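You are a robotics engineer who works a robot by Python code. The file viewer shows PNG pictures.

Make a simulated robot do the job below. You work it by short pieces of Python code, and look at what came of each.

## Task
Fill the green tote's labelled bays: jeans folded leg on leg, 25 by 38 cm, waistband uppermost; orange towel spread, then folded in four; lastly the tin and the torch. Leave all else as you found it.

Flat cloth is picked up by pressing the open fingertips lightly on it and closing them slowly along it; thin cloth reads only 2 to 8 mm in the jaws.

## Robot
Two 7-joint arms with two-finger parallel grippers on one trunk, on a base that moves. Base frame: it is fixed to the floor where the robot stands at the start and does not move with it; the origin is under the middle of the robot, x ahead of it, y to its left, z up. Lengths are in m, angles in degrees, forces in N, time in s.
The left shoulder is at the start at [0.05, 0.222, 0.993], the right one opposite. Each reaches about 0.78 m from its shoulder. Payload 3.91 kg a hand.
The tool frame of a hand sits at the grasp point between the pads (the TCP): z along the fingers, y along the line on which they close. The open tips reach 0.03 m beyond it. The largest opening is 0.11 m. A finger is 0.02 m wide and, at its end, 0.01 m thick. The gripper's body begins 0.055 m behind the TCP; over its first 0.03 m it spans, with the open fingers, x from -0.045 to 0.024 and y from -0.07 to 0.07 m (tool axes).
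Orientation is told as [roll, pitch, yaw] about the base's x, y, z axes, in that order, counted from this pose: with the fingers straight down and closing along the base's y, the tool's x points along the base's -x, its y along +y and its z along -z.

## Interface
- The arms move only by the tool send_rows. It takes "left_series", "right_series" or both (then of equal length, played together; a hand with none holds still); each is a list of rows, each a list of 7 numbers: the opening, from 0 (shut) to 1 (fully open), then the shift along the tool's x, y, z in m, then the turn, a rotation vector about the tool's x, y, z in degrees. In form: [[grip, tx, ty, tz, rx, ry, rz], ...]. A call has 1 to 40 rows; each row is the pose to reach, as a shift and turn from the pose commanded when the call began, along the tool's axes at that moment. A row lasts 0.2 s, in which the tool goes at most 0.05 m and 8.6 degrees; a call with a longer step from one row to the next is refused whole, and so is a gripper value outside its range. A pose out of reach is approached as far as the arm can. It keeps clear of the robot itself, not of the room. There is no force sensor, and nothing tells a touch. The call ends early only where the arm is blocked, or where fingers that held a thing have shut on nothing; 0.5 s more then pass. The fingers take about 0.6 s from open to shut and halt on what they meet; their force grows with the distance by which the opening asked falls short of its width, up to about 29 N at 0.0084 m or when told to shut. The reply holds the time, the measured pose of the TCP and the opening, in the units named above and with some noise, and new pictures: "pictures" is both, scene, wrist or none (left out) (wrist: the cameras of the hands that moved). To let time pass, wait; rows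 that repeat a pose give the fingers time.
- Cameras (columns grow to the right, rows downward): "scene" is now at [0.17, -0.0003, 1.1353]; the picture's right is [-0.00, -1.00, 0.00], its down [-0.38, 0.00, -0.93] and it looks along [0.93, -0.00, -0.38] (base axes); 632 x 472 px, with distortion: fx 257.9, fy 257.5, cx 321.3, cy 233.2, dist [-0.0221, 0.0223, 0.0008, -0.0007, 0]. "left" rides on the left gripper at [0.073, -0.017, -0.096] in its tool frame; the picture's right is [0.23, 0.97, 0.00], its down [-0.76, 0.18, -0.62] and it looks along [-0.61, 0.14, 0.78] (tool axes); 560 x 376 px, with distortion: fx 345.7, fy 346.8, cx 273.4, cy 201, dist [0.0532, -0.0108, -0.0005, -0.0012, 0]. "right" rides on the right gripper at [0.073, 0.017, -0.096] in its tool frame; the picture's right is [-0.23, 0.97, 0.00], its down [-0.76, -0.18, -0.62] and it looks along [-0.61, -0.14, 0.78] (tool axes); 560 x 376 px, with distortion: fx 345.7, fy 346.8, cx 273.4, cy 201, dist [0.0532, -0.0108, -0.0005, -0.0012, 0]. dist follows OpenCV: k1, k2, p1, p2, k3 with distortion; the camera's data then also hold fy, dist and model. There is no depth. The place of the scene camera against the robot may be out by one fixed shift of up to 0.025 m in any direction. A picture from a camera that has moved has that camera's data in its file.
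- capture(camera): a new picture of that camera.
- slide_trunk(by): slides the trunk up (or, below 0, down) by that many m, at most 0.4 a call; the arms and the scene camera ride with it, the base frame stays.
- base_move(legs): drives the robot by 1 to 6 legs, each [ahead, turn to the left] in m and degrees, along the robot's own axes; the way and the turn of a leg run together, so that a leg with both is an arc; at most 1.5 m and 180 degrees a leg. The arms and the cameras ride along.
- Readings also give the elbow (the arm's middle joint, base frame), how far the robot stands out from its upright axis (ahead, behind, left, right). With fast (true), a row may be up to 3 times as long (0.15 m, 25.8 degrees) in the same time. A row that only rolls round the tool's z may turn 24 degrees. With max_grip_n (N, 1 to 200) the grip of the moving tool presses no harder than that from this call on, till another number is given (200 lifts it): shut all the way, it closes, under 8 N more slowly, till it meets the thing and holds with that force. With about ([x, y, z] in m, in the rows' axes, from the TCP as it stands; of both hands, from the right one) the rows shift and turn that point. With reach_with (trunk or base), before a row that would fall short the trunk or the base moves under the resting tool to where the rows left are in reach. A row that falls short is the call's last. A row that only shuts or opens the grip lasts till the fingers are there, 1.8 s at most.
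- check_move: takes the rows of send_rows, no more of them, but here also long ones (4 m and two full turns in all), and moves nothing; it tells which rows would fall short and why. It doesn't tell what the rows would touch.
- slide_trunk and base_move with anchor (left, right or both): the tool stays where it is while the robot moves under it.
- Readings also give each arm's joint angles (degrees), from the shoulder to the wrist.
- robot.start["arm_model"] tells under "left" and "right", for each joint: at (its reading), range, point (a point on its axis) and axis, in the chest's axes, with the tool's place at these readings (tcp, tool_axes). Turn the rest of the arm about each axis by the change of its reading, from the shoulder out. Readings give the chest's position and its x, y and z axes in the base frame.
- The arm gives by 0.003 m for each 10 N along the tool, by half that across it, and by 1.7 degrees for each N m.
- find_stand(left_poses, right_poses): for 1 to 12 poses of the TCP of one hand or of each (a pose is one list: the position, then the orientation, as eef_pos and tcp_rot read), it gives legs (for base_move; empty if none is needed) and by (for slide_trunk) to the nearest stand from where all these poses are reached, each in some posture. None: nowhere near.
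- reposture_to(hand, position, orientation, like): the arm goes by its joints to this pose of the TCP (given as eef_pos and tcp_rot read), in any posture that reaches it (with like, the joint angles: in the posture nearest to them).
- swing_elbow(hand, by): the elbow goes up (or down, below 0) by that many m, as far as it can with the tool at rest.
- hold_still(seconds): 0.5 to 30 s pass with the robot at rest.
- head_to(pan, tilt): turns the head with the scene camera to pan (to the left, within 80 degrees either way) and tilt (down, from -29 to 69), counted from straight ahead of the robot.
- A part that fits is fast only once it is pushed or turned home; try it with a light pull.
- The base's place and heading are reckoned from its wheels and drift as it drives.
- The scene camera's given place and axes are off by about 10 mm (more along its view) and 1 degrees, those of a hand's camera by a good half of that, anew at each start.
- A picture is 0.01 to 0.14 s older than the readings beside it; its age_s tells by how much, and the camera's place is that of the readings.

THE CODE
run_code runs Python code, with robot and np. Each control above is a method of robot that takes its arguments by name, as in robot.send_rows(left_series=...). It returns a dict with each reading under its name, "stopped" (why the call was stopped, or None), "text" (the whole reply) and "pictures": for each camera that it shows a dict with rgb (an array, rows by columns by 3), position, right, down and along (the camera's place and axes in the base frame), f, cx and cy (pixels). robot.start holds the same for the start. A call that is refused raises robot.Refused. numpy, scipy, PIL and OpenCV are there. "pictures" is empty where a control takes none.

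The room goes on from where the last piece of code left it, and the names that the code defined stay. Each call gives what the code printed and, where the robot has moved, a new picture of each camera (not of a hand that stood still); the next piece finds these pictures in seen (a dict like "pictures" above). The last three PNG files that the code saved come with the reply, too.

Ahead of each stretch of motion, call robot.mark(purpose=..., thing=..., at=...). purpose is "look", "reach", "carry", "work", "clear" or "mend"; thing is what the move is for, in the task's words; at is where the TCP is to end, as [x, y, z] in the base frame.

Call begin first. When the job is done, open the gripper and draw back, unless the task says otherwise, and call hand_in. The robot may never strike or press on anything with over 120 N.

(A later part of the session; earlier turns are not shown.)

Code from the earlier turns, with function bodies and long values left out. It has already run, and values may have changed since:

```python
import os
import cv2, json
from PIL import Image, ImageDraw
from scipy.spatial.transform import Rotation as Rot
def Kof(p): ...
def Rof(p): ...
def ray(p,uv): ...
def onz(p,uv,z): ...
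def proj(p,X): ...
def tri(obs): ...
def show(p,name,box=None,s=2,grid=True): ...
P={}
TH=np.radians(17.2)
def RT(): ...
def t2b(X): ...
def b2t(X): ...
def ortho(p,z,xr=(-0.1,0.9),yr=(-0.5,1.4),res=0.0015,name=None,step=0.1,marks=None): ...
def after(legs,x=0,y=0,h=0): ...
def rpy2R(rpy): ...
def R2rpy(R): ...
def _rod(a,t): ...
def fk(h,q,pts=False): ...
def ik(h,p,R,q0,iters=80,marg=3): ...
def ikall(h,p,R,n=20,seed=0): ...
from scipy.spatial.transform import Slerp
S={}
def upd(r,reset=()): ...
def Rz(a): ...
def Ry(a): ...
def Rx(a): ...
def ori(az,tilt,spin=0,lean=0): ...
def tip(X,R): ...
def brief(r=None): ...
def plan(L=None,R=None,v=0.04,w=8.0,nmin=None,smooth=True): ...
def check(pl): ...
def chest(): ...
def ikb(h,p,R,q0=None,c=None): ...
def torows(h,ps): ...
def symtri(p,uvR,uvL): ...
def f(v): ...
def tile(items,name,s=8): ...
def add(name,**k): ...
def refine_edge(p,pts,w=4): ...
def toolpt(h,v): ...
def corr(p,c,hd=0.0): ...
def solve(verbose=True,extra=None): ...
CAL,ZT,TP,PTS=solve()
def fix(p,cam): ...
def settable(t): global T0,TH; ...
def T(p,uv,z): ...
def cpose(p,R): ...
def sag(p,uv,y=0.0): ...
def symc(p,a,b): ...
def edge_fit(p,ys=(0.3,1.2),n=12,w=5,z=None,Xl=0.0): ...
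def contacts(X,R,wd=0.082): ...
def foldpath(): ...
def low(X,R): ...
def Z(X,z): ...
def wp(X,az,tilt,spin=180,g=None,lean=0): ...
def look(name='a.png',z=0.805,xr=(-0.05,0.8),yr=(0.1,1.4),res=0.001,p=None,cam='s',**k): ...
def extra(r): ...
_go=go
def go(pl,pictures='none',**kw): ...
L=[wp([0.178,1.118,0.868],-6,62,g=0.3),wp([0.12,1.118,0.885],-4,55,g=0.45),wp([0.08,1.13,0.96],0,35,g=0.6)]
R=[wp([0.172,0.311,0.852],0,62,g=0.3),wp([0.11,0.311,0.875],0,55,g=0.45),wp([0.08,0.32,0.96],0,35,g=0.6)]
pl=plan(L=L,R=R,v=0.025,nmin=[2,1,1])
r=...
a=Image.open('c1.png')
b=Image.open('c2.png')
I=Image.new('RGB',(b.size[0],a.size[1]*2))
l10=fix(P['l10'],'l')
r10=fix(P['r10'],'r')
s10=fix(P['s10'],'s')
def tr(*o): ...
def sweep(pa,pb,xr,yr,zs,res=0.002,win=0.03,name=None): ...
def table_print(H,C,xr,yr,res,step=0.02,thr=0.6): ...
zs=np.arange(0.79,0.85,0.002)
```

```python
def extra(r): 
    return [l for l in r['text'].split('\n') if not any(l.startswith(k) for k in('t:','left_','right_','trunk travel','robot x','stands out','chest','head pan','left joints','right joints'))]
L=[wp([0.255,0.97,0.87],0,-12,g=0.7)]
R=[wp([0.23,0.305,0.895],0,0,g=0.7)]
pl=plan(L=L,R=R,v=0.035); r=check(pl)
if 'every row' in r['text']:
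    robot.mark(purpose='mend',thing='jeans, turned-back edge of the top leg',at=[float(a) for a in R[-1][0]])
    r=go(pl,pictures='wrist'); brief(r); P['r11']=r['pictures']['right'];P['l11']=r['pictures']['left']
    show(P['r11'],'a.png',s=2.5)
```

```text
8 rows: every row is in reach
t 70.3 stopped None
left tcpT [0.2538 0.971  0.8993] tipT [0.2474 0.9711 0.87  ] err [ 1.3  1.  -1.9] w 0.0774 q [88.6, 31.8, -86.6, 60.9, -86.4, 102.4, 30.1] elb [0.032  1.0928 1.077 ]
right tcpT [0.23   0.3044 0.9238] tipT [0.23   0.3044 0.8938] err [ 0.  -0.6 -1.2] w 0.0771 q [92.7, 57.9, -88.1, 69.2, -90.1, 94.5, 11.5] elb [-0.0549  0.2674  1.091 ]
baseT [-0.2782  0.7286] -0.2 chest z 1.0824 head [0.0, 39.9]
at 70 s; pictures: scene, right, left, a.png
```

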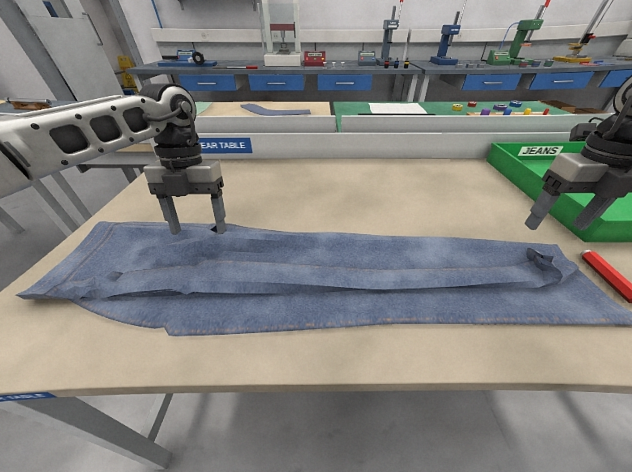

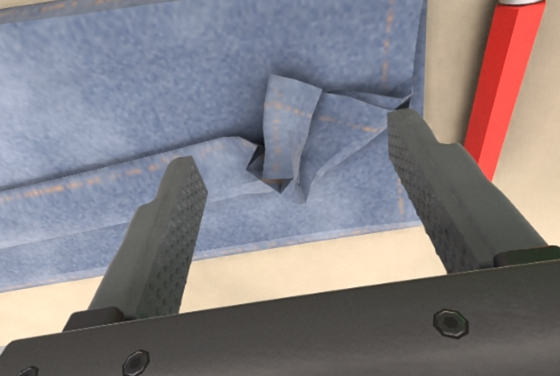

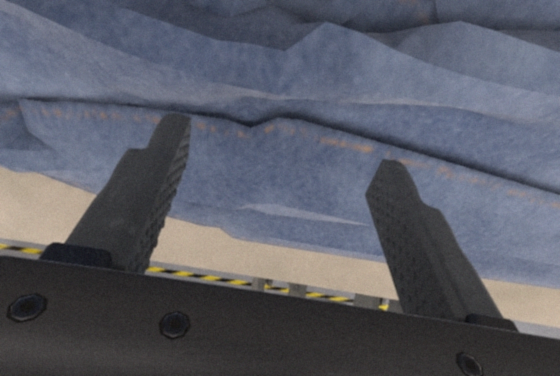

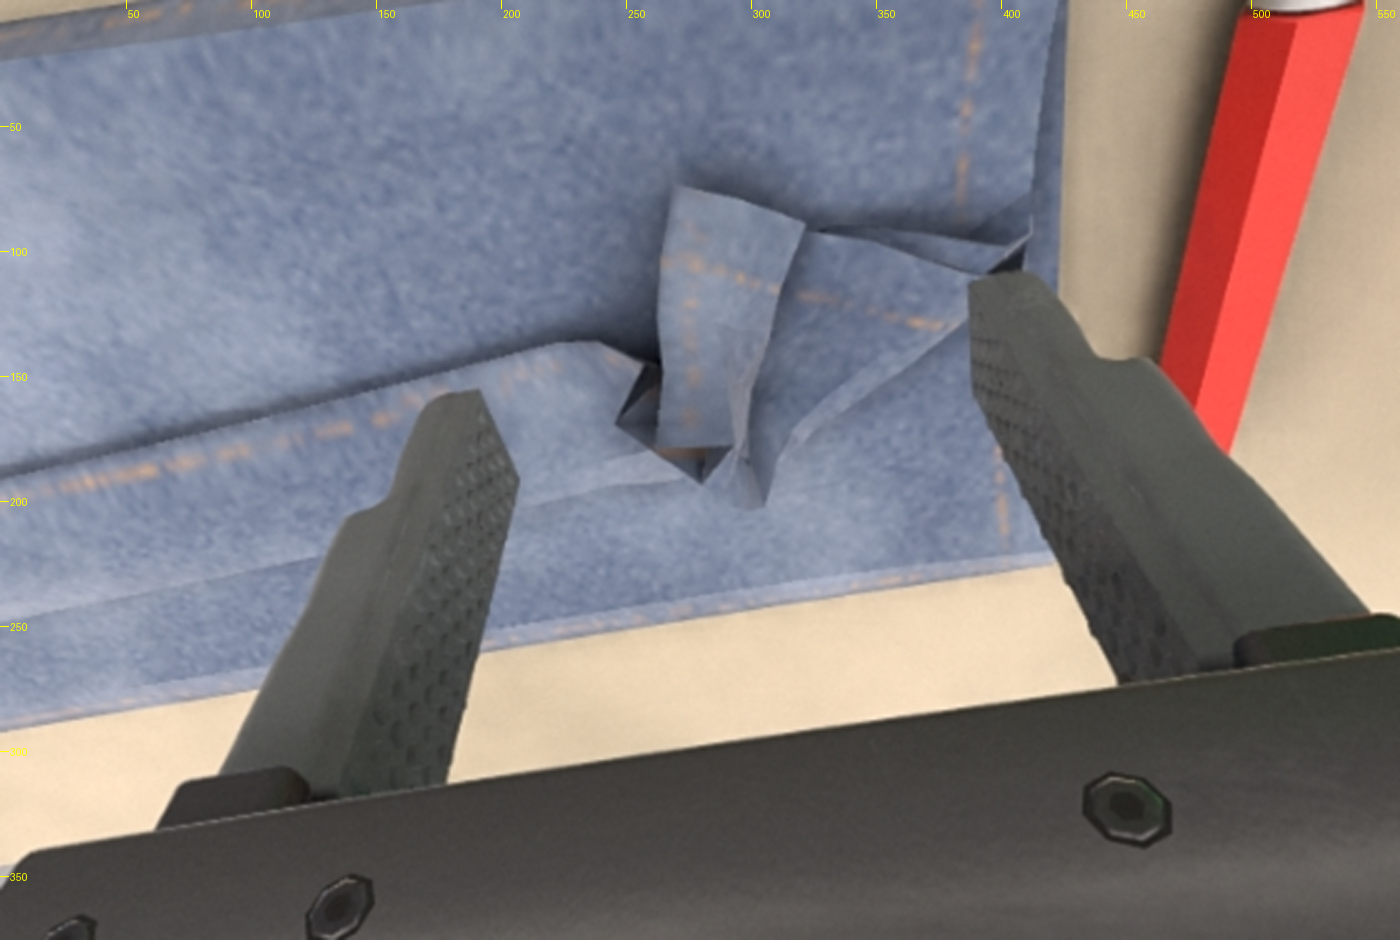

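```python
r11=fix(P['r11'],'r');l11=fix(P['l11'],'l')
print(tr((r11,(271,74)),(s10,(527,248)))); print(tr((r11,(321,89)),(s10,(552,256)))); print(tr((r11,(246,169)),(r10,(254,13)),(s10,(533,255))))
print(tr((r11,(262,178)),(r10,(264,14))),tr((r11,(292,178)),(r10,(289,12))),tr((r11,(305,202)),(r10,(306,71))))
print(tr((l11,(252,126)),(l10,(444,57))), tr((l11,(290,117)),(l10,(470,47))))
H,C=sweep(l11,l10,(0.13,0.27),(0.88,1.1),zs,win=0.02); table_print(H,C,(0.13,0.27),(0.88,1.1),0.002,step=0.01)
```

```text
(array([0.2442, 0.3058, 0.8255]), array([-3.6, -2.3,  1.4,  0.4]))
(array([0.2245, 0.2757, 0.8244]), array([ 5.5,  3.7, -2.6, -0.5]))
(array([0.2027, 0.3305, 0.8475]), array([-2.6, -4. , -1.9,  1.5,  2.3,  0.1]))
(array([0.1968, 0.3209, 0.8559]), array([-0.5,  0.1,  0.4, -0. ])) (array([0.1932, 0.3037, 0.8566]), array([ 0.1, -0. , -0.1,  0. ])) (array([0.1576, 0.3002, 0.8358]), array([ 1.6, -0.2, -1.4,  0.2]))
(array([0.2137, 0.9836, 0.8116]), array([-1.2, -1.1,  1. ,  0.5])) (array([0.2266, 0.9633, 0.8129]), array([-0.6, -0.6,  0.5,  0.2]))
      110  109  108  107  106  105  104  103  102  101  100   99   98   97   96   95   94   93   92   91   90   89   88
  27    .    .    .    .    .    .    .    .    .    .    .    .   -4    .    .   12    .    .    .   -6   -4   -2   -2
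  26    .    .    .    .    .    .    .    .    .    .    .    .    .    .    .    .    .    .   -6   -6   -4   -4   -4
  25    .    .    .    .    .    .    .   -6    .    .    .    .    .    .    .    0    6   38    .    6    .    .    .
  24    .    .    .   -4   -4   -4   -2    0    0    4    2   34   32   26   26   -2   -6   16   18    4    2    .    0
  23    0    0   -2   -6   -2   -6   -6   -6   -6   -6   26   22   16   18   46   44   18   18   18   18   18   16   -2
  22   10    6   -2   -4   -6   18   18   18   18   16   16   16   16    .   38   36   -4   34   20   18   18   18   18
  21   -6   -6   -4   16   14   16   52   50    .   16   16   16   18   16   22   22   22   22   22    .    .   22   20
  20   14   14    2    2    0    0   46    .    .    .   20    .    .   22   22   22   44   42   36    4    .    .   20
  19    .    .    .    .    .    .    .    .   10    .   22   22    .    .    .    .   26   26   32    2    .    .   26
  18   16   16   -4    .    4    .    .    .    .    .   26   22   24   28   28   32    .   32   30   22    .    .    .
  17   12   14   -2   -6    .    .    4   10   -6    .   46   28   30   28   28   26   32    .   28   26    .    .    .
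  16   30   28   14   -6    .    .   16    .    .    .   44   28   30   28   28   26   24    .   24   44   42    .    6
  15    .   44    .    .   -6    .    .    .    .    .    .    .    0    .   24   24   24   24   24   22   22   38   38
  14    .    .    .    .    .   36    .    .    .    .   26    .    8   24   24   24   24   24    8    8    8    8    8
at 70 s; pictures: none, as the robot has not moved
```

```python
L=[wp([0.25,0.97,0.835],0,-4,g=0.7),wp([0.247,0.97,0.811],0,0,g=0.7),(None,None,0.7),(None,None,0.7)]
R=[wp([0.238,0.305,0.855],0,-10,g=0.6),wp([0.233,0.305,0.820],0,-12,g=0.6),(None,None,0.0),(None,None,0.0)]
robot.mark(purpose='mend',thing='jeans, take the turned-back hem corner',at=[float(a) for a in R[1][0]])
r=go(plan(L=L,R=R,v=0.018,nmin=[1,1,5,1]),pictures='wrist'); brief(r)
```

```text
t 78.4 stopped None
left tcpT [0.2478 0.9714 0.8397] tipT [0.2479 0.9716 0.8097] err [ 0.8  1.4 -1.3] w 0.0765 q [82.3, 40.0, -87.8, 77.4, -95.5, 86.3, 37.6] elb [0.0073 1.1285 1.051 ]
right tcpT [0.2304 0.304  0.8505] tipT [0.2242 0.3041 0.8212] err [-0.  -1.  -0.7] w 0.0035 q [85.2, 48.1, -90.9, 52.6, -88.6, 96.4, 4.7] elb [-0.0178  0.3     1.064 ]
baseT [-0.2782  0.7286] -0.2 chest z 1.0824 head [0.0, 39.9]
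at 78 s; pictures: scene, right, left
```

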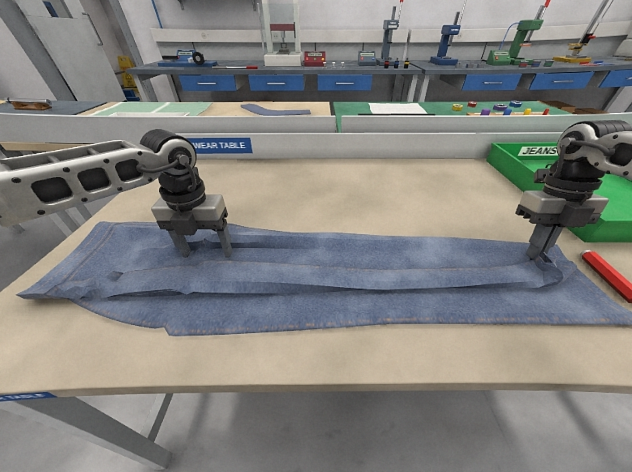

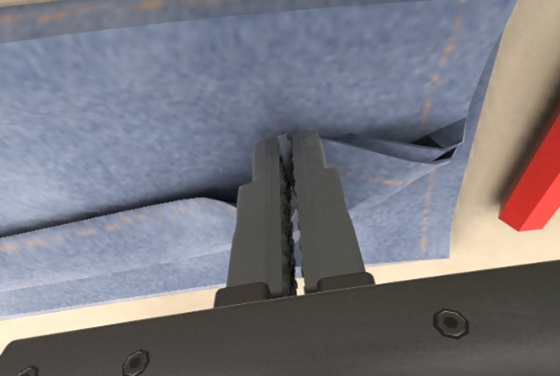

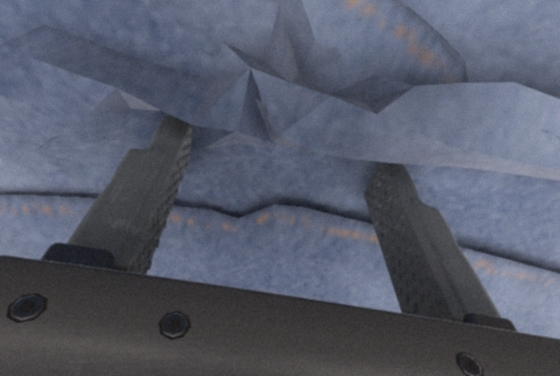

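```python
L=[wp([0.20,0.97,0.8105],0,0),wp([0.145,0.97,0.813],0,4),wp([0.095,0.97,0.816],0,12),wp([0.05,0.97,0.82],0,20)]
R=[wp([0.20,0.29,0.858],0,4),wp([0.155,0.268,0.868],0,24),wp([0.12,0.25,0.855],0,42),wp([0.105,0.24,0.832],0,55)]
pl=plan(L=L,R=R,v=0.018); r=check(pl)
if 'every row' in r['text']:
    robot.mark(purpose='mend',thing='jeans, turn out the edge of the top leg',at=[float(a) for a in R[-1][0]])
    r=go(pl,pictures='both'); brief(r); look(z=0.81,xr=(-0.05,0.5),p=r['pictures']['scene'])
```

```text
14 rows: every row is in reach
t 81.7 stopped None
left tcpT [0.0491 0.9714 0.8498] tipT [0.0594 0.9714 0.8216] err [ 0.9  1.4 -1.5] w 0.0765 q [76.6, 73.9, -91.0, 143.3, -122.7, 78.4, 73.2] elb [-0.1324  1.2327  1.059 ]
right tcpT [0.0848 0.2403 0.8554] tipT [0.1094 0.2404 0.8382] err [-0.8  0.3 -1.2] w 0.0037 q [87.5, 114.1, -113.4, 118.4, -125.2, 13.2, 26.7] elb [-0.3351  0.2292  1.08  ]
baseT [-0.2782  0.7286] -0.2 chest z 1.0834 head [0.0, 39.9]
at 82 s; pictures: scene, right, left, a.png
```

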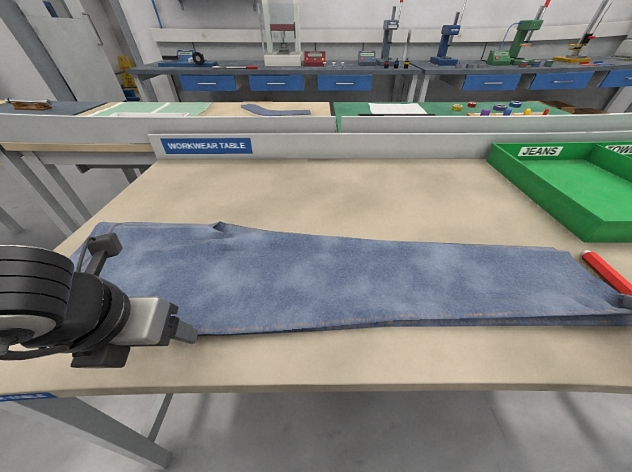

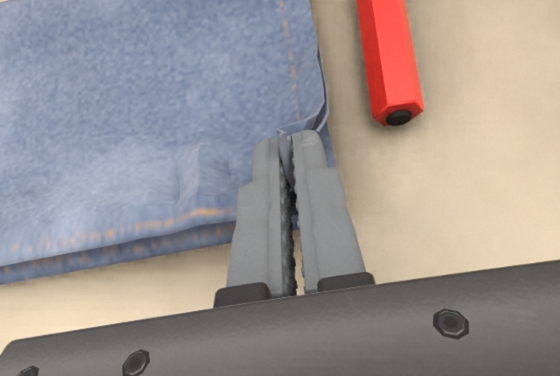

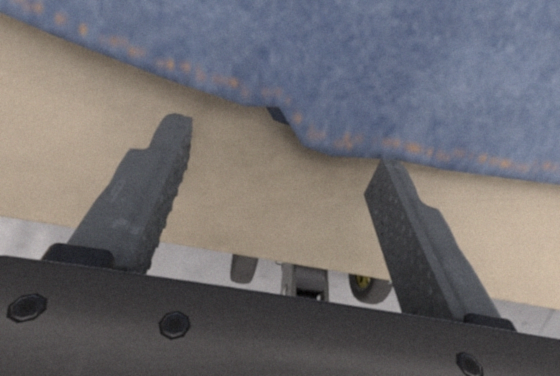

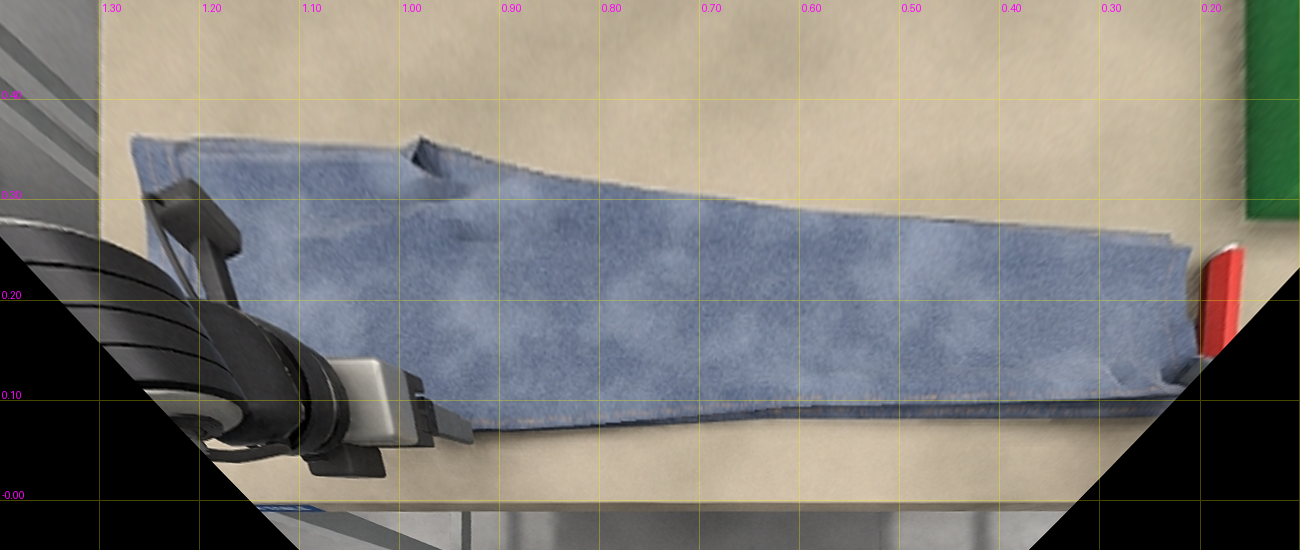

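```python
L=[wp([0.06,0.99,0.86],0,18),wp([0.10,1.06,0.93],0,15),wp([0.17,1.15,0.96],0,12),wp([0.24,1.235,0.93],0,15,g=0.65)]
R=[wp([0.095,0.242,0.828],0,55,g=0.25),wp([0.06,0.24,0.85],0,48,g=0.35),wp([0.09,0.24,0.92],0,28,g=0.5),wp([0.175,0.243,0.89],0,12,g=0.6)]
pl=plan(L=L,R=R,v=0.035,nmin=[2,2,1,1]); r=check(pl)
if 'every row' in r['text']:
    robot.mark(purpose='reach',thing='jeans, hems',at=[float(a) for a in R[-1][0]])
    r=go(pl,pictures='both'); brief(r); look(z=0.808,xr=(-0.05,0.5),p=r['pictures']['scene'])
    look('b.png',z=0.804,xr=(0.05,0.32),yr=(0.12,0.42),res=0.0004,cam='r',step=0.02,p=r['pictures']['right'])
    look('c.png',z=0.808,xr=(0.08,0.4),yr=(1.0,1.35),res=0.0004,cam='l',step=0.02,p=r['pictures']['left'])
```

```text
14 rows: every row is in reach
t 85.3 stopped None
left tcpT [0.241  1.2368 0.9599] tipT [0.2487 1.2369 0.9309] err [ 0.1  1.8 -1.4] w 0.0706 q [90.9, 65.5, -78.8, 65.9, -94.9, 86.4, 0.1] elb [-0.0905  1.2158  1.089 ]
right tcpT [0.1774 0.2421 0.9204] tipT [0.1837 0.2423 0.8911] err [-0.1 -0.9 -0.8] w 0.0658 q [61.9, 75.6, -50.9, 86.1, -98.9, 89.2, 7.3] elb [-0.1454  0.2238  1.053 ]
baseT [-0.2782  0.7286] -0.2 chest z 1.0833 head [0.0, 39.9]
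at 85 s; pictures: scene, right, left, a.png, b.png, c.png
```

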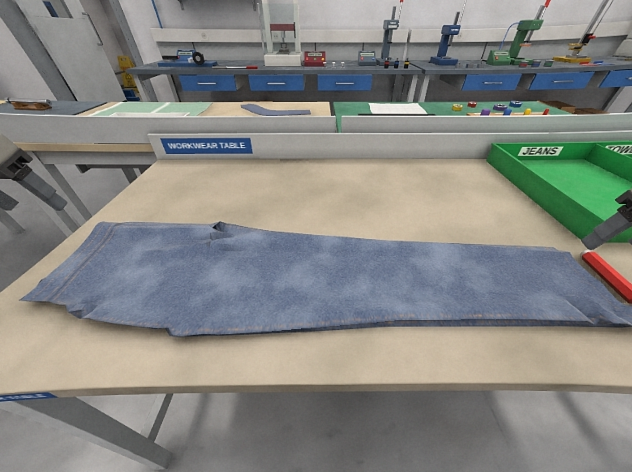

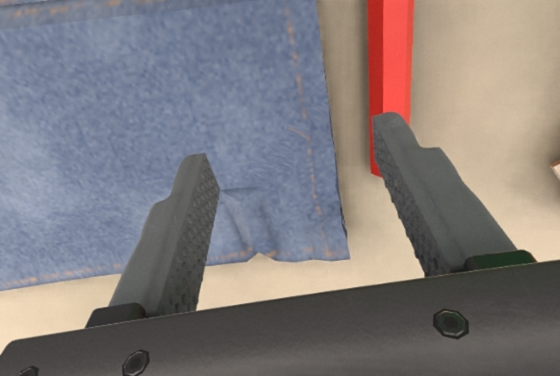

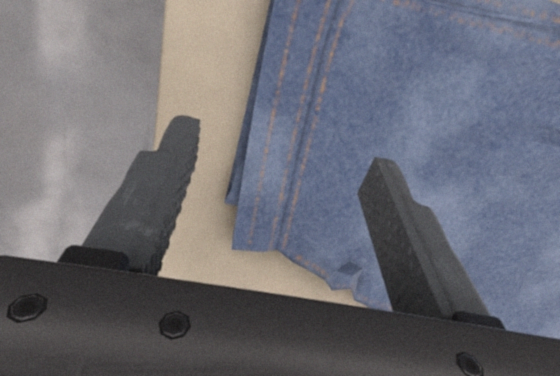

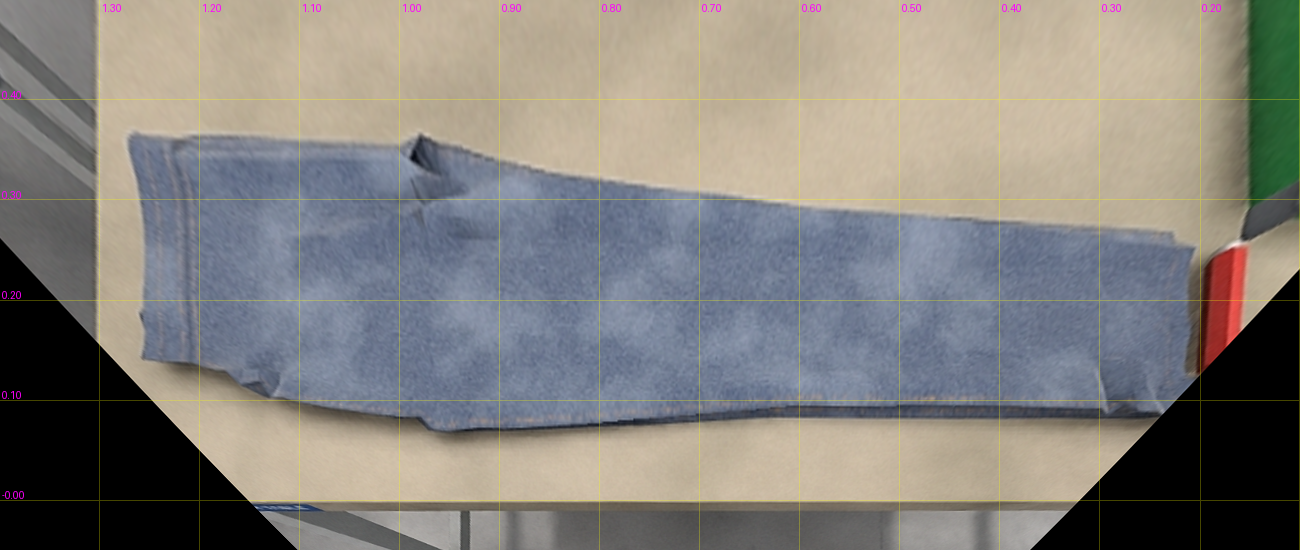

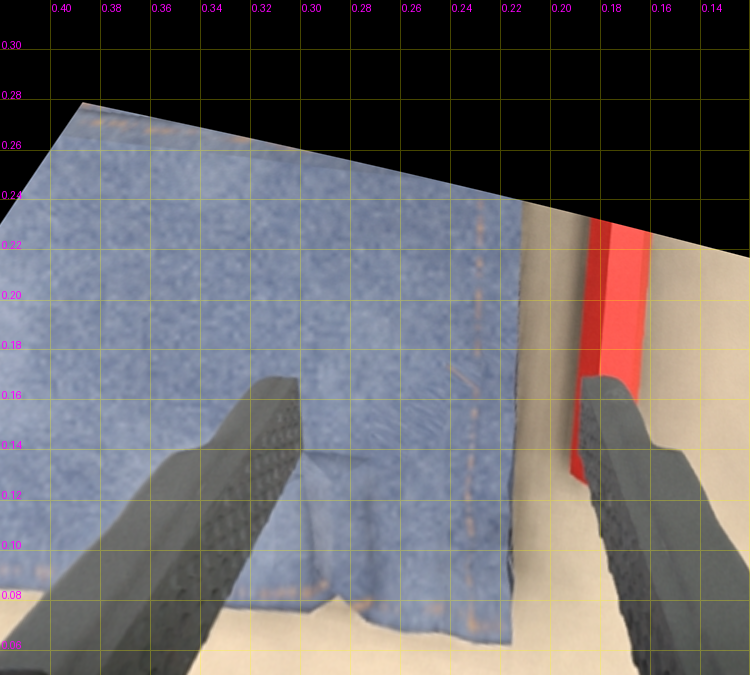

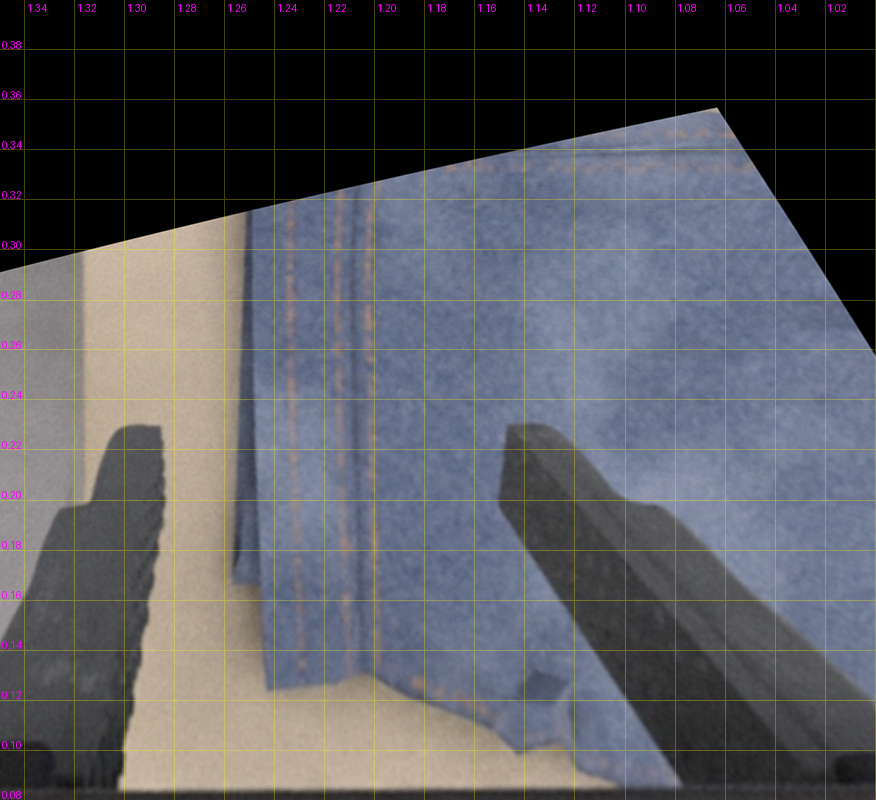

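```python
def virt(X,Y,hd,cz):
    "chest pose for a virtual stand in the table frame"
    return t2b([X,Y,cz]),Rz(np.degrees(TH)+hd)
def simpath(h,wps,c,q0=None,n=4,verbose=True):
    q=np.array(S[h+'_joint angles'] if q0 is None else q0,float); worst=0
    prev=None
    for w in wps:
        ps=[w[:2]] if prev is None else [(prev[0]+(w[0]-prev[0])*s,Slerp([0,1],Rot.from_matrix([prev[1],w[1]]))(s).as_matrix()) for s in np.linspace(0,1,n+1)[1:]]
        for p,R in ps: q,e=ikb(h,p,R,q,c); worst=max(worst,e)
        prev=w
        if verbose: print('  ',h,np.round(q),round(e,4),'elbT',b2t(c[0]+c[1]@fk(h,q,True)[2][3]))
    return worst,q
def tp(X,az=0,tilt=0,lean=0,spin=180,g=None):
    R=ori(az,tilt,spin,lean); return (tip(np.array(X,float),R),R,g)
hem=[tp([0.175,0.26,0.803],lean=20),tp([0.178,0.37,0.93],lean=15),tp([0.182,0.52,1.02],lean=-5),tp([0.188,0.65,0.93],lean=-35),tp([0.19,0.735,0.835],lean=-50)]
wai=[tp([0.25,1.205,0.803],lean=-20),tp([0.245,1.06,0.96],lean=-15),tp([0.235,0.86,1.08],lean=5),tp([0.225,0.68,0.96],lean=30),tp([0.22,0.575,0.85],lean=45)]
for X,cz in((-0.18,1.083),(-0.18,1.16),(-0.14,1.16)):
    print(X,cz); c=virt(X,0.729,0,cz); simpath('right',hem,c); simpath('left',wai,c)
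```

```text
-0.18 1.083
   right [ 44.  89. -56.  88. -70.  78.  -5.] 0.0003 elbT [-0.1057  0.2096  1.0736]
   right [ 58.  84. -44. 110. -75.  98.  28.] 0.0001 elbT [-0.0829  0.2125  1.0702]
   right [107.  50. -78. 115. -71. 112.  68.] 0.0 elbT [0.0663 0.2913 1.1465]
   right [ 108.    6. -103.   97.  -75.  112.   87.] 0.0001 elbT [0.1554 0.4953 1.1692]
   right [  95.  -20. -117.   69.  -79.  112.   85.] 0.015 elbT [0.1433 0.6253 1.0991]
   left [ 73.  74. -81.  68. -72.  84.  -9.] 0.0002 elbT [-0.031   1.2313  1.0554]
   left [ 91.  70. -74.  97. -74.  99.  30.] 0.0001 elbT [-0.01    1.2243  1.0899]
   left [117.  30. -84.  91. -68. 112.  66.] 0.0001 elbT [0.1085 1.0828 1.2048]
   left [ 111.  -18. -104.   61.  -71.  112.   74.] 0.0 elbT [0.1316 0.842  1.1762]
   left [  85.  -20.  -92.   64. -101.  112.   81.] 0.1029 elbT [0.1418 0.8306 1.0586]
-0.18 1.16
   right [ 37.  83. -60.  82. -71.  69. -10.] 0.0 elbT [-0.0891  0.2136  1.123 ]
   right [ 50.  86. -51. 111. -79.  84.  24.] 0.0001 elbT [-0.0923  0.2113  1.1445]
   right [ 85.  51. -68. 121. -85. 112.  70.] 0.0 elbT [0.0717 0.2871 1.1514]
   right [  94.    6. -103.   97.  -88.  112.   90.] 0.0001 elbT [0.1678 0.4952 1.1742]
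   right [  80.  -20. -116.   62.  -94.  112.   84.] 0.0167 elbT [0.1377 0.6255 1.1027]
   left [ 64.  69. -84.  61. -69.  74. -15.] 0.0 elbT [-0.0152  1.2215  1.1075]
   left [ 83.  72. -79.  99. -78.  88.  27.] 0.0001 elbT [-0.0204  1.2285  1.1501]
   left [102.  33. -79. 100. -78. 110.  70.] 0.0001 elbT [0.1248 1.0952 1.218 ]
   left [  96.  -17. -100.   63.  -86.  112.   78.] 0.0 elbT [0.1483 0.8463 1.1841]
   left [  70.  -20.  -90.   61. -119.  112.   78.] 0.1053 elbT [0.1266 0.8306 1.0671]
-0.14 1.16
   right [ 35.  91. -65.  90. -67.  62. -12.] 0.0001 elbT [-0.0747  0.2089  1.1529]
   right [ 44.  95. -51. 119. -76.  77.  23.] 0.0001 elbT [-0.0892  0.209   1.1773]
   right [ 85.  54. -66. 130. -81. 112.  76.] 0.0 elbT [0.0996 0.2766 1.1519]
   right [  93.    6. -103.  105.  -85.  112.   99.] 0.0001 elbT [0.2078 0.495  1.1732]
   right [  80.  -20. -116.   70.  -89.  112.   92.] 0.0144 elbT [0.1783 0.6254 1.1056]
   left [ 63.  77. -86.  72. -68.  70. -13.] 0.0 elbT [-0.0123  1.2368  1.1221]
   left [ 81.  79. -77. 109. -77.  87.  29.] 0.0001 elbT [-0.0154  1.24    1.1523]
   left [101.  35. -75. 110. -75. 111.  78.] 0.0001 elbT [0.1595 1.106  1.2129]
   left [ 96. -15. -99.  73. -83. 112.  87.] 0.0003 elbT [0.191  0.8546 1.1873]
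   left [  71.  -20.  -92.   66. -113.  112.   85.] 0.1006 elbT [0.1672 0.8306 1.0687]
at 85 s; pictures: none, as the robot has not moved
```

```python
for X,hd in((-0.278,0),(-0.2,0),(-0.2,8),(-0.24,12),(-0.278,15)):
  for ln,tl in((-50,0),(-40,0),(-40,12),(-30,8),(-50,15)):
    hem=[tp([0.175,0.26,0.803],lean=20),tp([0.178,0.37,0.92],lean=15),tp([0.182,0.52,0.99],lean=-5,tilt=tl/2),tp([0.188,0.65,0.92],lean=ln*0.7,tilt=tl),tp([0.19,0.735,0.835],lean=ln,tilt=tl)]
    w,q=simpath('right',hem,virt(X,0.729,hd,1.083),verbose=False); print('hem',X,hd,ln,tl,round(w,4),np.round(q))
for X,hd in((-0.2,-20),(-0.2,-30),(-0.2,-40),(-0.16,-30)):
  for ln,tl in((45,0),(30,0),(30,10),(15,0)):
    wai=[tp([0.25,1.205,0.803],lean=-20),tp([0.245,1.06,0.95],lean=-15),tp([0.235,0.86,1.03],lean=0),tp([0.225,0.68,0.95],lean=ln*0.7,tilt=tl),tp([0.22,0.575,0.85],lean=ln,tilt=tl)]
    w,q=simpath('left',wai,virt(X,0.729,hd,1.083),verbose=False); print('waist',X,hd,ln,tl,round(w,4),np.round(q))
```

```text
hem -0.278 0 -50 0 0.0302 [  89.  -20. -113.   49.  -95.  112.   64.]
hem -0.278 0 -40 0 0.0053 [  88.  -20. -107.   45.  -98.  112.   62.]
hem -0.278 0 -40 12 0.0002 [  88.  -18. -106.   55. -105.  112.   75.]
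hem -0.278 0 -30 8 0.0001 [  86.  -10.  -97.   63. -107.  109.   73.]
hem -0.278 0 -50 15 0.0198 [  89.  -20. -113.   55. -103.  112.   78.]
hem -0.2 0 -50 0 0.0169 [  95.  -20. -117.   65.  -81.  112.   80.]
hem -0.2 0 -40 0 0.0002 [  92.  -16. -109.   68.  -86.  112.   82.]
hem -0.2 0 -40 12 0.0002 [  92.  -15. -109.   76.  -93.  112.   94.]
hem -0.2 0 -30 8 0.0002 [  88.   -7. -100.   83.  -98.  111.   91.]
hem -0.2 0 -50 15 0.0143 [  95.  -20. -116.   72.  -88.  112.   95.]
hem -0.2 8 -50 0 0.0003 [  97.  -15. -122.   68.  -74.  112.   85.]
hem -0.2 8 -40 0 0.0003 [  93.   -5. -109.   78.  -84.  112.   89.]
hem -0.2 8 -40 12 0.0003 [  93.   -5. -109.   84.  -90.  112.  101.]
hem -0.2 8 -30 8 0.0003 [  89.    3. -100.   91.  -95.  111.   98.]
hem -0.2 8 -50 15 0.0003 [  97.  -15. -120.   76.  -82.  112.  100.]
hem -0.24 12 -50 0 0.0002 [  96.  -11. -123.   64.  -77.  112.   80.]
hem -0.24 12 -40 0 0.0003 [  92.   -0. -109.   73.  -86.  112.   84.]
hem -0.24 12 -40 12 0.0002 [  93.    0. -109.   81.  -93.  112.   96.]
hem -0.24 12 -30 8 0.0002 [ 89.   8. -99.  88. -98. 111.  93.]
hem -0.24 12 -50 15 0.0002 [  96.  -10. -121.   72.  -85.  112.   96.]
hem -0.278 15 -50 0 0.0002 [  95.   -8. -124.   58.  -79.  112.   74.]
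hem -0.278 15 -40 0 0.0002 [  92.    3. -110.   68.  -89.  112.   78.]
hem -0.278 15 -40 12 0.0002 [  92.    4. -109.   76.  -96.  112.   90.]
hem -0.278 15 -30 8 0.0002 [  88.   12.  -99.   83. -100.  110.   87.]
hem -0.278 15 -50 15 0.0002 [  95.   -6. -121.   67.  -89.  112.   90.]
waist -0.2 -20 45 0 0.0239 [  94.  -20. -118.   43.  -74.  112.   78.]
waist -0.2 -20 30 0 0.0003 [  91.  -12. -103.   51.  -84.  110.   82.]
waist -0.2 -20 30 10 0.0003 [  93.  -12. -104.   60.  -89.  109.   92.]
waist -0.2 -20 15 0 0.0003 [ 92.   1. -98.  71. -85.  99.  90.]
waist -0.2 -30 45 0 0.0003 [  97.  -12. -127.   48.  -64.  112.   81.]
waist -0.2 -30 30 0 0.0003 [  99.    2. -113.   68.  -72.  102.   91.]
waist -0.2 -30 30 10 0.0003 [ 100.    1. -114.   74.  -77.  101.  101.]
waist -0.2 -30 15 0 0.0003 [ 102.   14. -110.   84.  -75.   89.   96.]
waist -0.2 -40 45 0 0.1281 [-63. 144.  55. 105. -67.  87.  99.]
waist -0.2 -40 30 0 0.0868 [-63. 144.  55. 106. -69.  80.  99.]
waist -0.2 -40 30 10 0.0909 [-63. 144.  57. 110. -76.  82. 108.]
waist -0.2 -40 15 0 0.0457 [-63. 144.  55. 107. -71.  73. 101.]
waist -0.16 -30 45 0 0.1822 [-63. 144.  61. 114. -69.  80. 100.]
waist -0.16 -30 30 0 0.1414 [-63. 144.  61. 115. -71.  73. 100.]
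waist -0.16 -30 30 10 0.1455 [-63. 144.  62. 118. -78.  74. 107.]
waist -0.16 -30 15 0 0.101 [-63. 144.  61. 116. -74.  66. 101.]
at 85 s; pictures: none, as the robot has not moved
```

```python
def tipcorners(R,w):
    "corner points of both fingertips relative to the TCP: [finger(+y,-y)][4]"
    return [np.array([[sx*0.009,s*(w/2+t),0.03] for sx in(1,-1) for t in(0,0.008)])@R.T for s in(1,-1)]
def edge_pose(pin,inward,w,R,zout):
    "pin: table XY of the inner finger's pad edge; inward: table XY direction from the edge into the cloth; outer finger's lowest corner at zout"
    n=Rz(np.degrees(TH))@np.r_[inward,0]; s=1 if R[:,1]@n>0 else -1
    C=tipcorners(R,w); outer=C[1] if s>0 else C[0]
    pad=R@np.array([0,s*w/2,0.03]); p=t2b([pin[0],pin[1],0])-pad; p[2]=zout-outer[:,2].min()
    return (p,R,w/0.11)
Rh=ori(0,0,180,7)
w0=0.058; pin=(0.172,0.207+w0)
e0=edge_pose(pin,(0,1),w0,Rh,0.7975)
robot.mark(purpose='reach',thing='jeans, hems',at=[float(a) for a in e0[0]])
pl=plan(R=[(e0[0]+[0,0,0.03],Rh,e0[2]),e0],v=[0.025,0.009])
r=go(pl,pictures='wrist'); brief(r); print(S['right_tcp_rot'],R2rpy(Rh))
```

```text
t 86.9 stopped None
left tcpT [0.2406 1.237  0.9603] tipT [0.2482 1.2371 0.9313] err [-0.4  2.  -1. ] w 0.0706 q [91.0, 65.6, -78.8, 66.0, -94.9, 86.4, 0.2] elb [-0.0905  1.2158  1.09  ]
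right tcpT [0.172  0.2318 0.8341] tipT [0.1721 0.2355 0.8043] err [ 0.  -0.7  2.3] w 0.0578 q [57.5, 67.4, -54.2, 68.8, -95.9, 90.8, -2.2] elb [-0.1145  0.2395  1.024 ]
baseT [-0.2782  0.7286] -0.2 chest z 1.0834 head [0.0, 39.9]
[-7.1, 0.1, -163.3] [  -7.        0.     -163.0884]
at 87 s; pictures: scene, right
```

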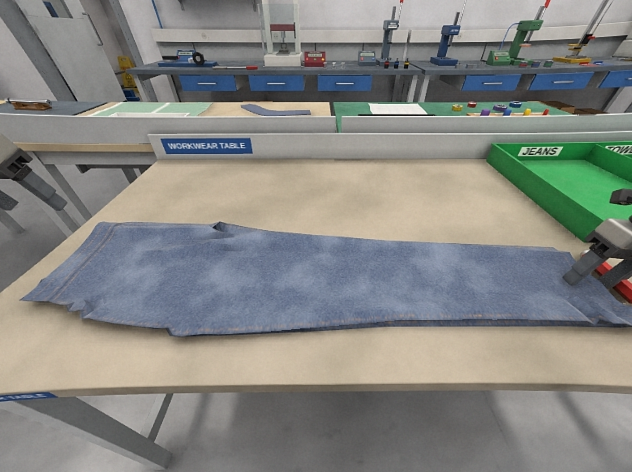

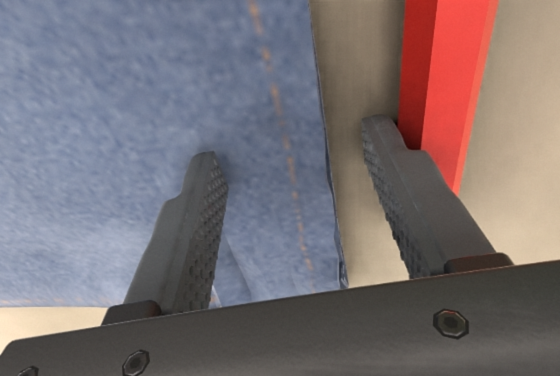

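```python
ZA=0.7993   # table height as the fingertips find it
wps=[edge_pose(pin,(0,1),w,ori(0,0,180,ln),z) for w,ln,z in((0.045,9,0.7987),(0.03,12,0.799),(0.015,16,0.8005),(0.006,20,0.8025))]
wps+= [(None,None,0.0)]
robot.mark(purpose='work',thing='jeans, pinch both hems',at=[float(a) for a in wps[-2][0]])
r=go(plan(R=wps,nmin=[2,2,2,2,1]),pictures='wrist'); brief(r)
```

```text
t 89.2 stopped None
left tcpT [0.2405 1.2369 0.9602] tipT [0.2482 1.237  0.9312] err [-0.4  1.9 -1.1] w 0.0706 q [91.0, 65.6, -78.8, 66.0, -94.9, 86.4, 0.2] elb [-0.0905  1.2158  1.09  ]
right tcpT [0.1721 0.252  0.8367] tipT [0.1723 0.2624 0.8086] err [0.1 0.1 2.2] w 0.005 q [55.7, 66.2, -50.9, 63.3, -84.7, 92.5, -6.8] elb [-0.1118  0.2418  1.018 ]
baseT [-0.2782  0.7286] -0.2 chest z 1.0833 head [0.0, 39.9]
at 89 s; pictures: scene, right
```

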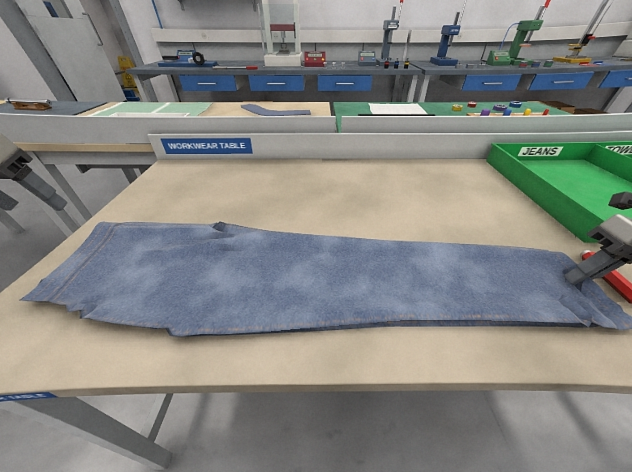

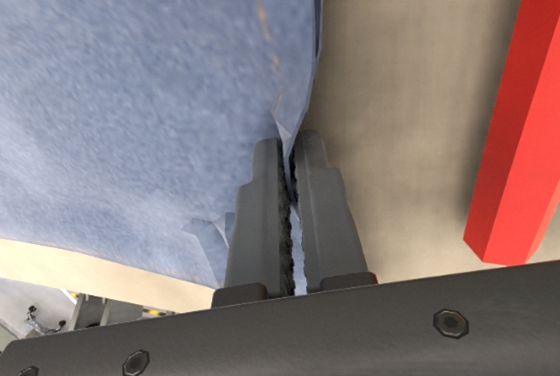

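```python
R=[tp([0.174,0.285,0.85],lean=20),tp([0.177,0.36,0.92],lean=15)]
robot.mark(purpose='work',thing='jeans, fold the hem third in',at=[float(a) for a in R[-1][0]])
r=go(plan(R=R,v=0.025),pictures='both'); brief(r); show(r['pictures']['scene'],'a.png',box=(380,120,632,360),s=4)
```

```text
t 91.1 stopped None
left tcpT [0.2409 1.2364 0.9603] tipT [0.2486 1.2366 0.9313] err [-0.   1.4 -1. ] w 0.0706 q [91.0, 65.5, -78.8, 66.0, -94.9, 86.4, 0.2] elb [-0.0905  1.2158  1.09  ]
right tcpT [0.1773 0.3513 0.9484] tipT [0.1773 0.3591 0.9194] err [ 0.3 -1.  -0.6] w 0.0046 q [67.7, 63.9, -49.2, 84.8, -87.0, 104.7, 20.2] elb [-0.091   0.2481  1.041 ]
baseT [-0.2782  0.7286] -0.2 chest z 1.0833 head [0.0, 39.9]
at 92 s; pictures: scene, right, a.png
```

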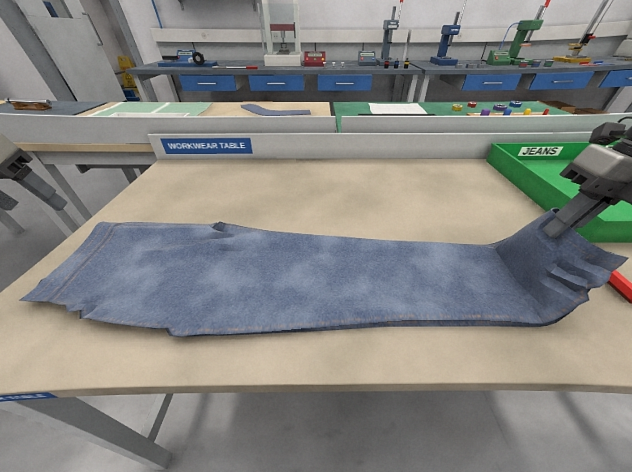

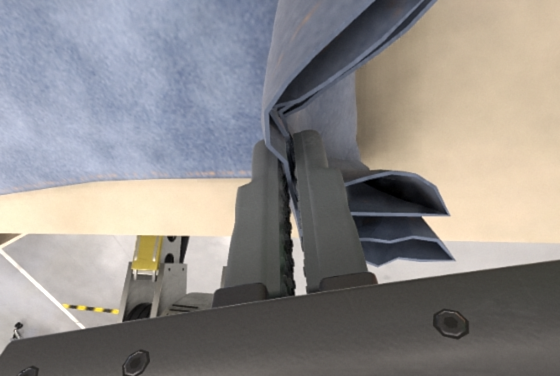

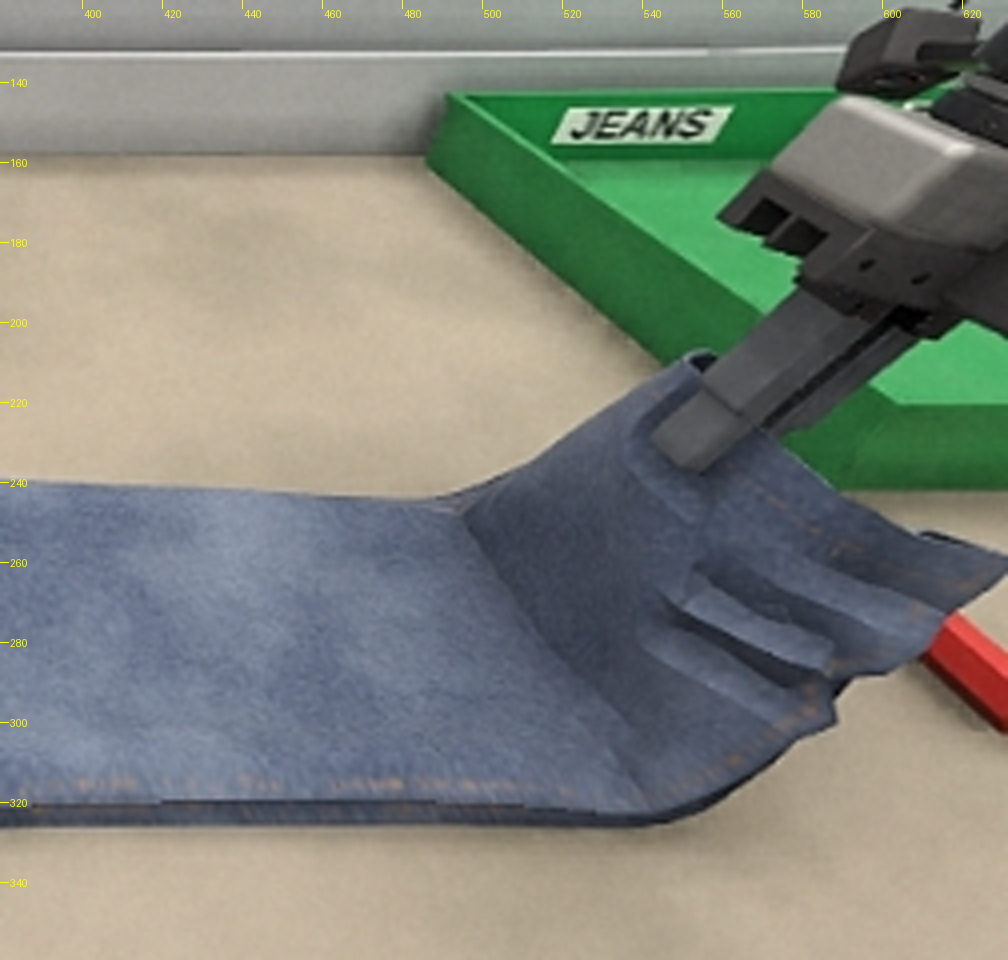

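```python
R=[tp([0.18,0.46,0.99],lean=3,tilt=2),tp([0.184,0.56,0.99],lean=-12,tilt=5),tp([0.19,0.67,0.925],lean=-28,tilt=9),tp([0.194,0.745,0.845],lean=-38,tilt=12)]
pl=plan(R=R,v=0.03); r=check(pl)
if 'every row' in r['text']:
    robot.mark(purpose='work',thing='jeans, fold the hem third in',at=[float(a) for a in R[-1][0]])
    r=go(pl,pictures='both'); brief(r); look(z=0.81,xr=(-0.05,0.5),p=r['pictures']['scene'])
```

```text
18 rows: every row is in reach
t 95.6 stopped None
left tcpT [0.2408 1.2364 0.9605] tipT [0.2485 1.2365 0.9315] err [-0.1  1.4 -0.8] w 0.0706 q [91.9, 65.6, -80.3, 66.0, -94.3, 86.0, 0.3] elb [-0.0905  1.2158  1.091 ]
right tcpT [0.1901 0.7629 0.8682] tipT [0.195  0.7446 0.845 ] err [ 1.  -0.5  0.1] w 0.0046 q [96.3, -21.0, -117.8, 52.8, -88.8, 102.6, 74.1] elb [0.0402 0.6315 1.104 ]
baseT [-0.2782  0.7286] -0.2 chest z 1.0834 head [0.0, 39.9]
at 96 s; pictures: scene, right, a.png
```

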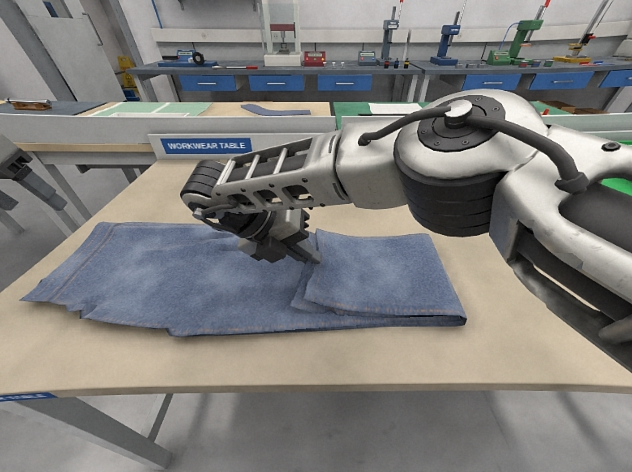

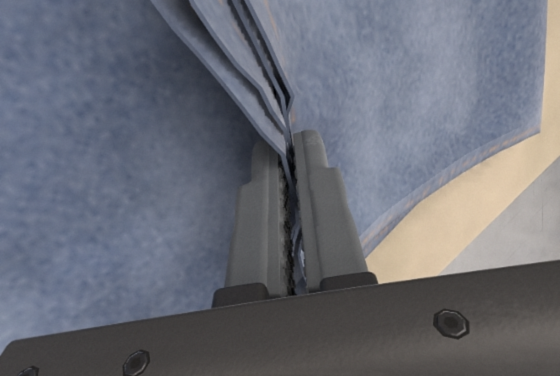

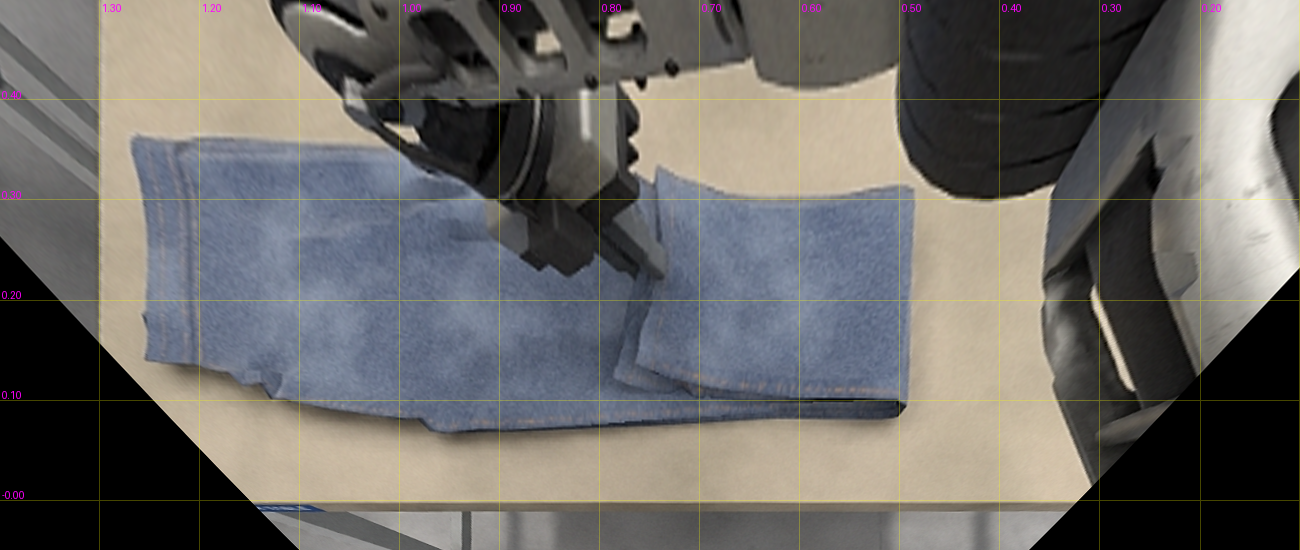

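```python
R=[tp([0.194,0.753,0.832],lean=-36,tilt=12),tp([0.194,0.757,0.834],lean=-35,tilt=12,g=0.3),tp([0.19,0.785,0.87],lean=-24,tilt=12,g=0.35),tp([0.18,0.72,0.95],lean=-10,tilt=10,g=0.5),tp([0.13,0.42,0.98],lean=10,tilt=10,g=0.8)]
pl=plan(R=R,v=[0.015,0.02,0.025,0.04,0.045],nmin=[1,2,1,1,1]); r=check(pl)
if 'every row' in r['text']:
    robot.mark(purpose='clear',thing='jeans',at=[float(a) for a in R[-1][0]])
    r=go(pl,pictures='both'); brief(r); look(z=0.815,xr=(-0.05,0.5),p=r['pictures']['scene']); P['s12']=r['pictures']['scene'];P['r12']=r['pictures']['right']
```

```text
16 rows: every row is in reach
t 99.7 stopped None
left tcpT [0.2408 1.2368 0.9601] tipT [0.2485 1.2369 0.9311] err [-0.1  1.8 -1.2] w 0.0706 q [91.9, 65.6, -80.3, 66.0, -94.3, 86.0, 0.2] elb [-0.0905  1.2158  1.091 ]
right tcpT [0.1249 0.4142 1.0083] tipT [0.13   0.4195 0.9792] err [ 0.1 -0.6 -0.8] w 0.0878 q [107.3, 74.8, -88.5, 111.1, -76.9, 91.4, 37.4] elb [-0.1373  0.2266  1.113 ]
baseT [-0.2782  0.7286] -0.2 chest z 1.0834 head [0.0, 39.9]
at 100 s; pictures: scene, right, a.png
```

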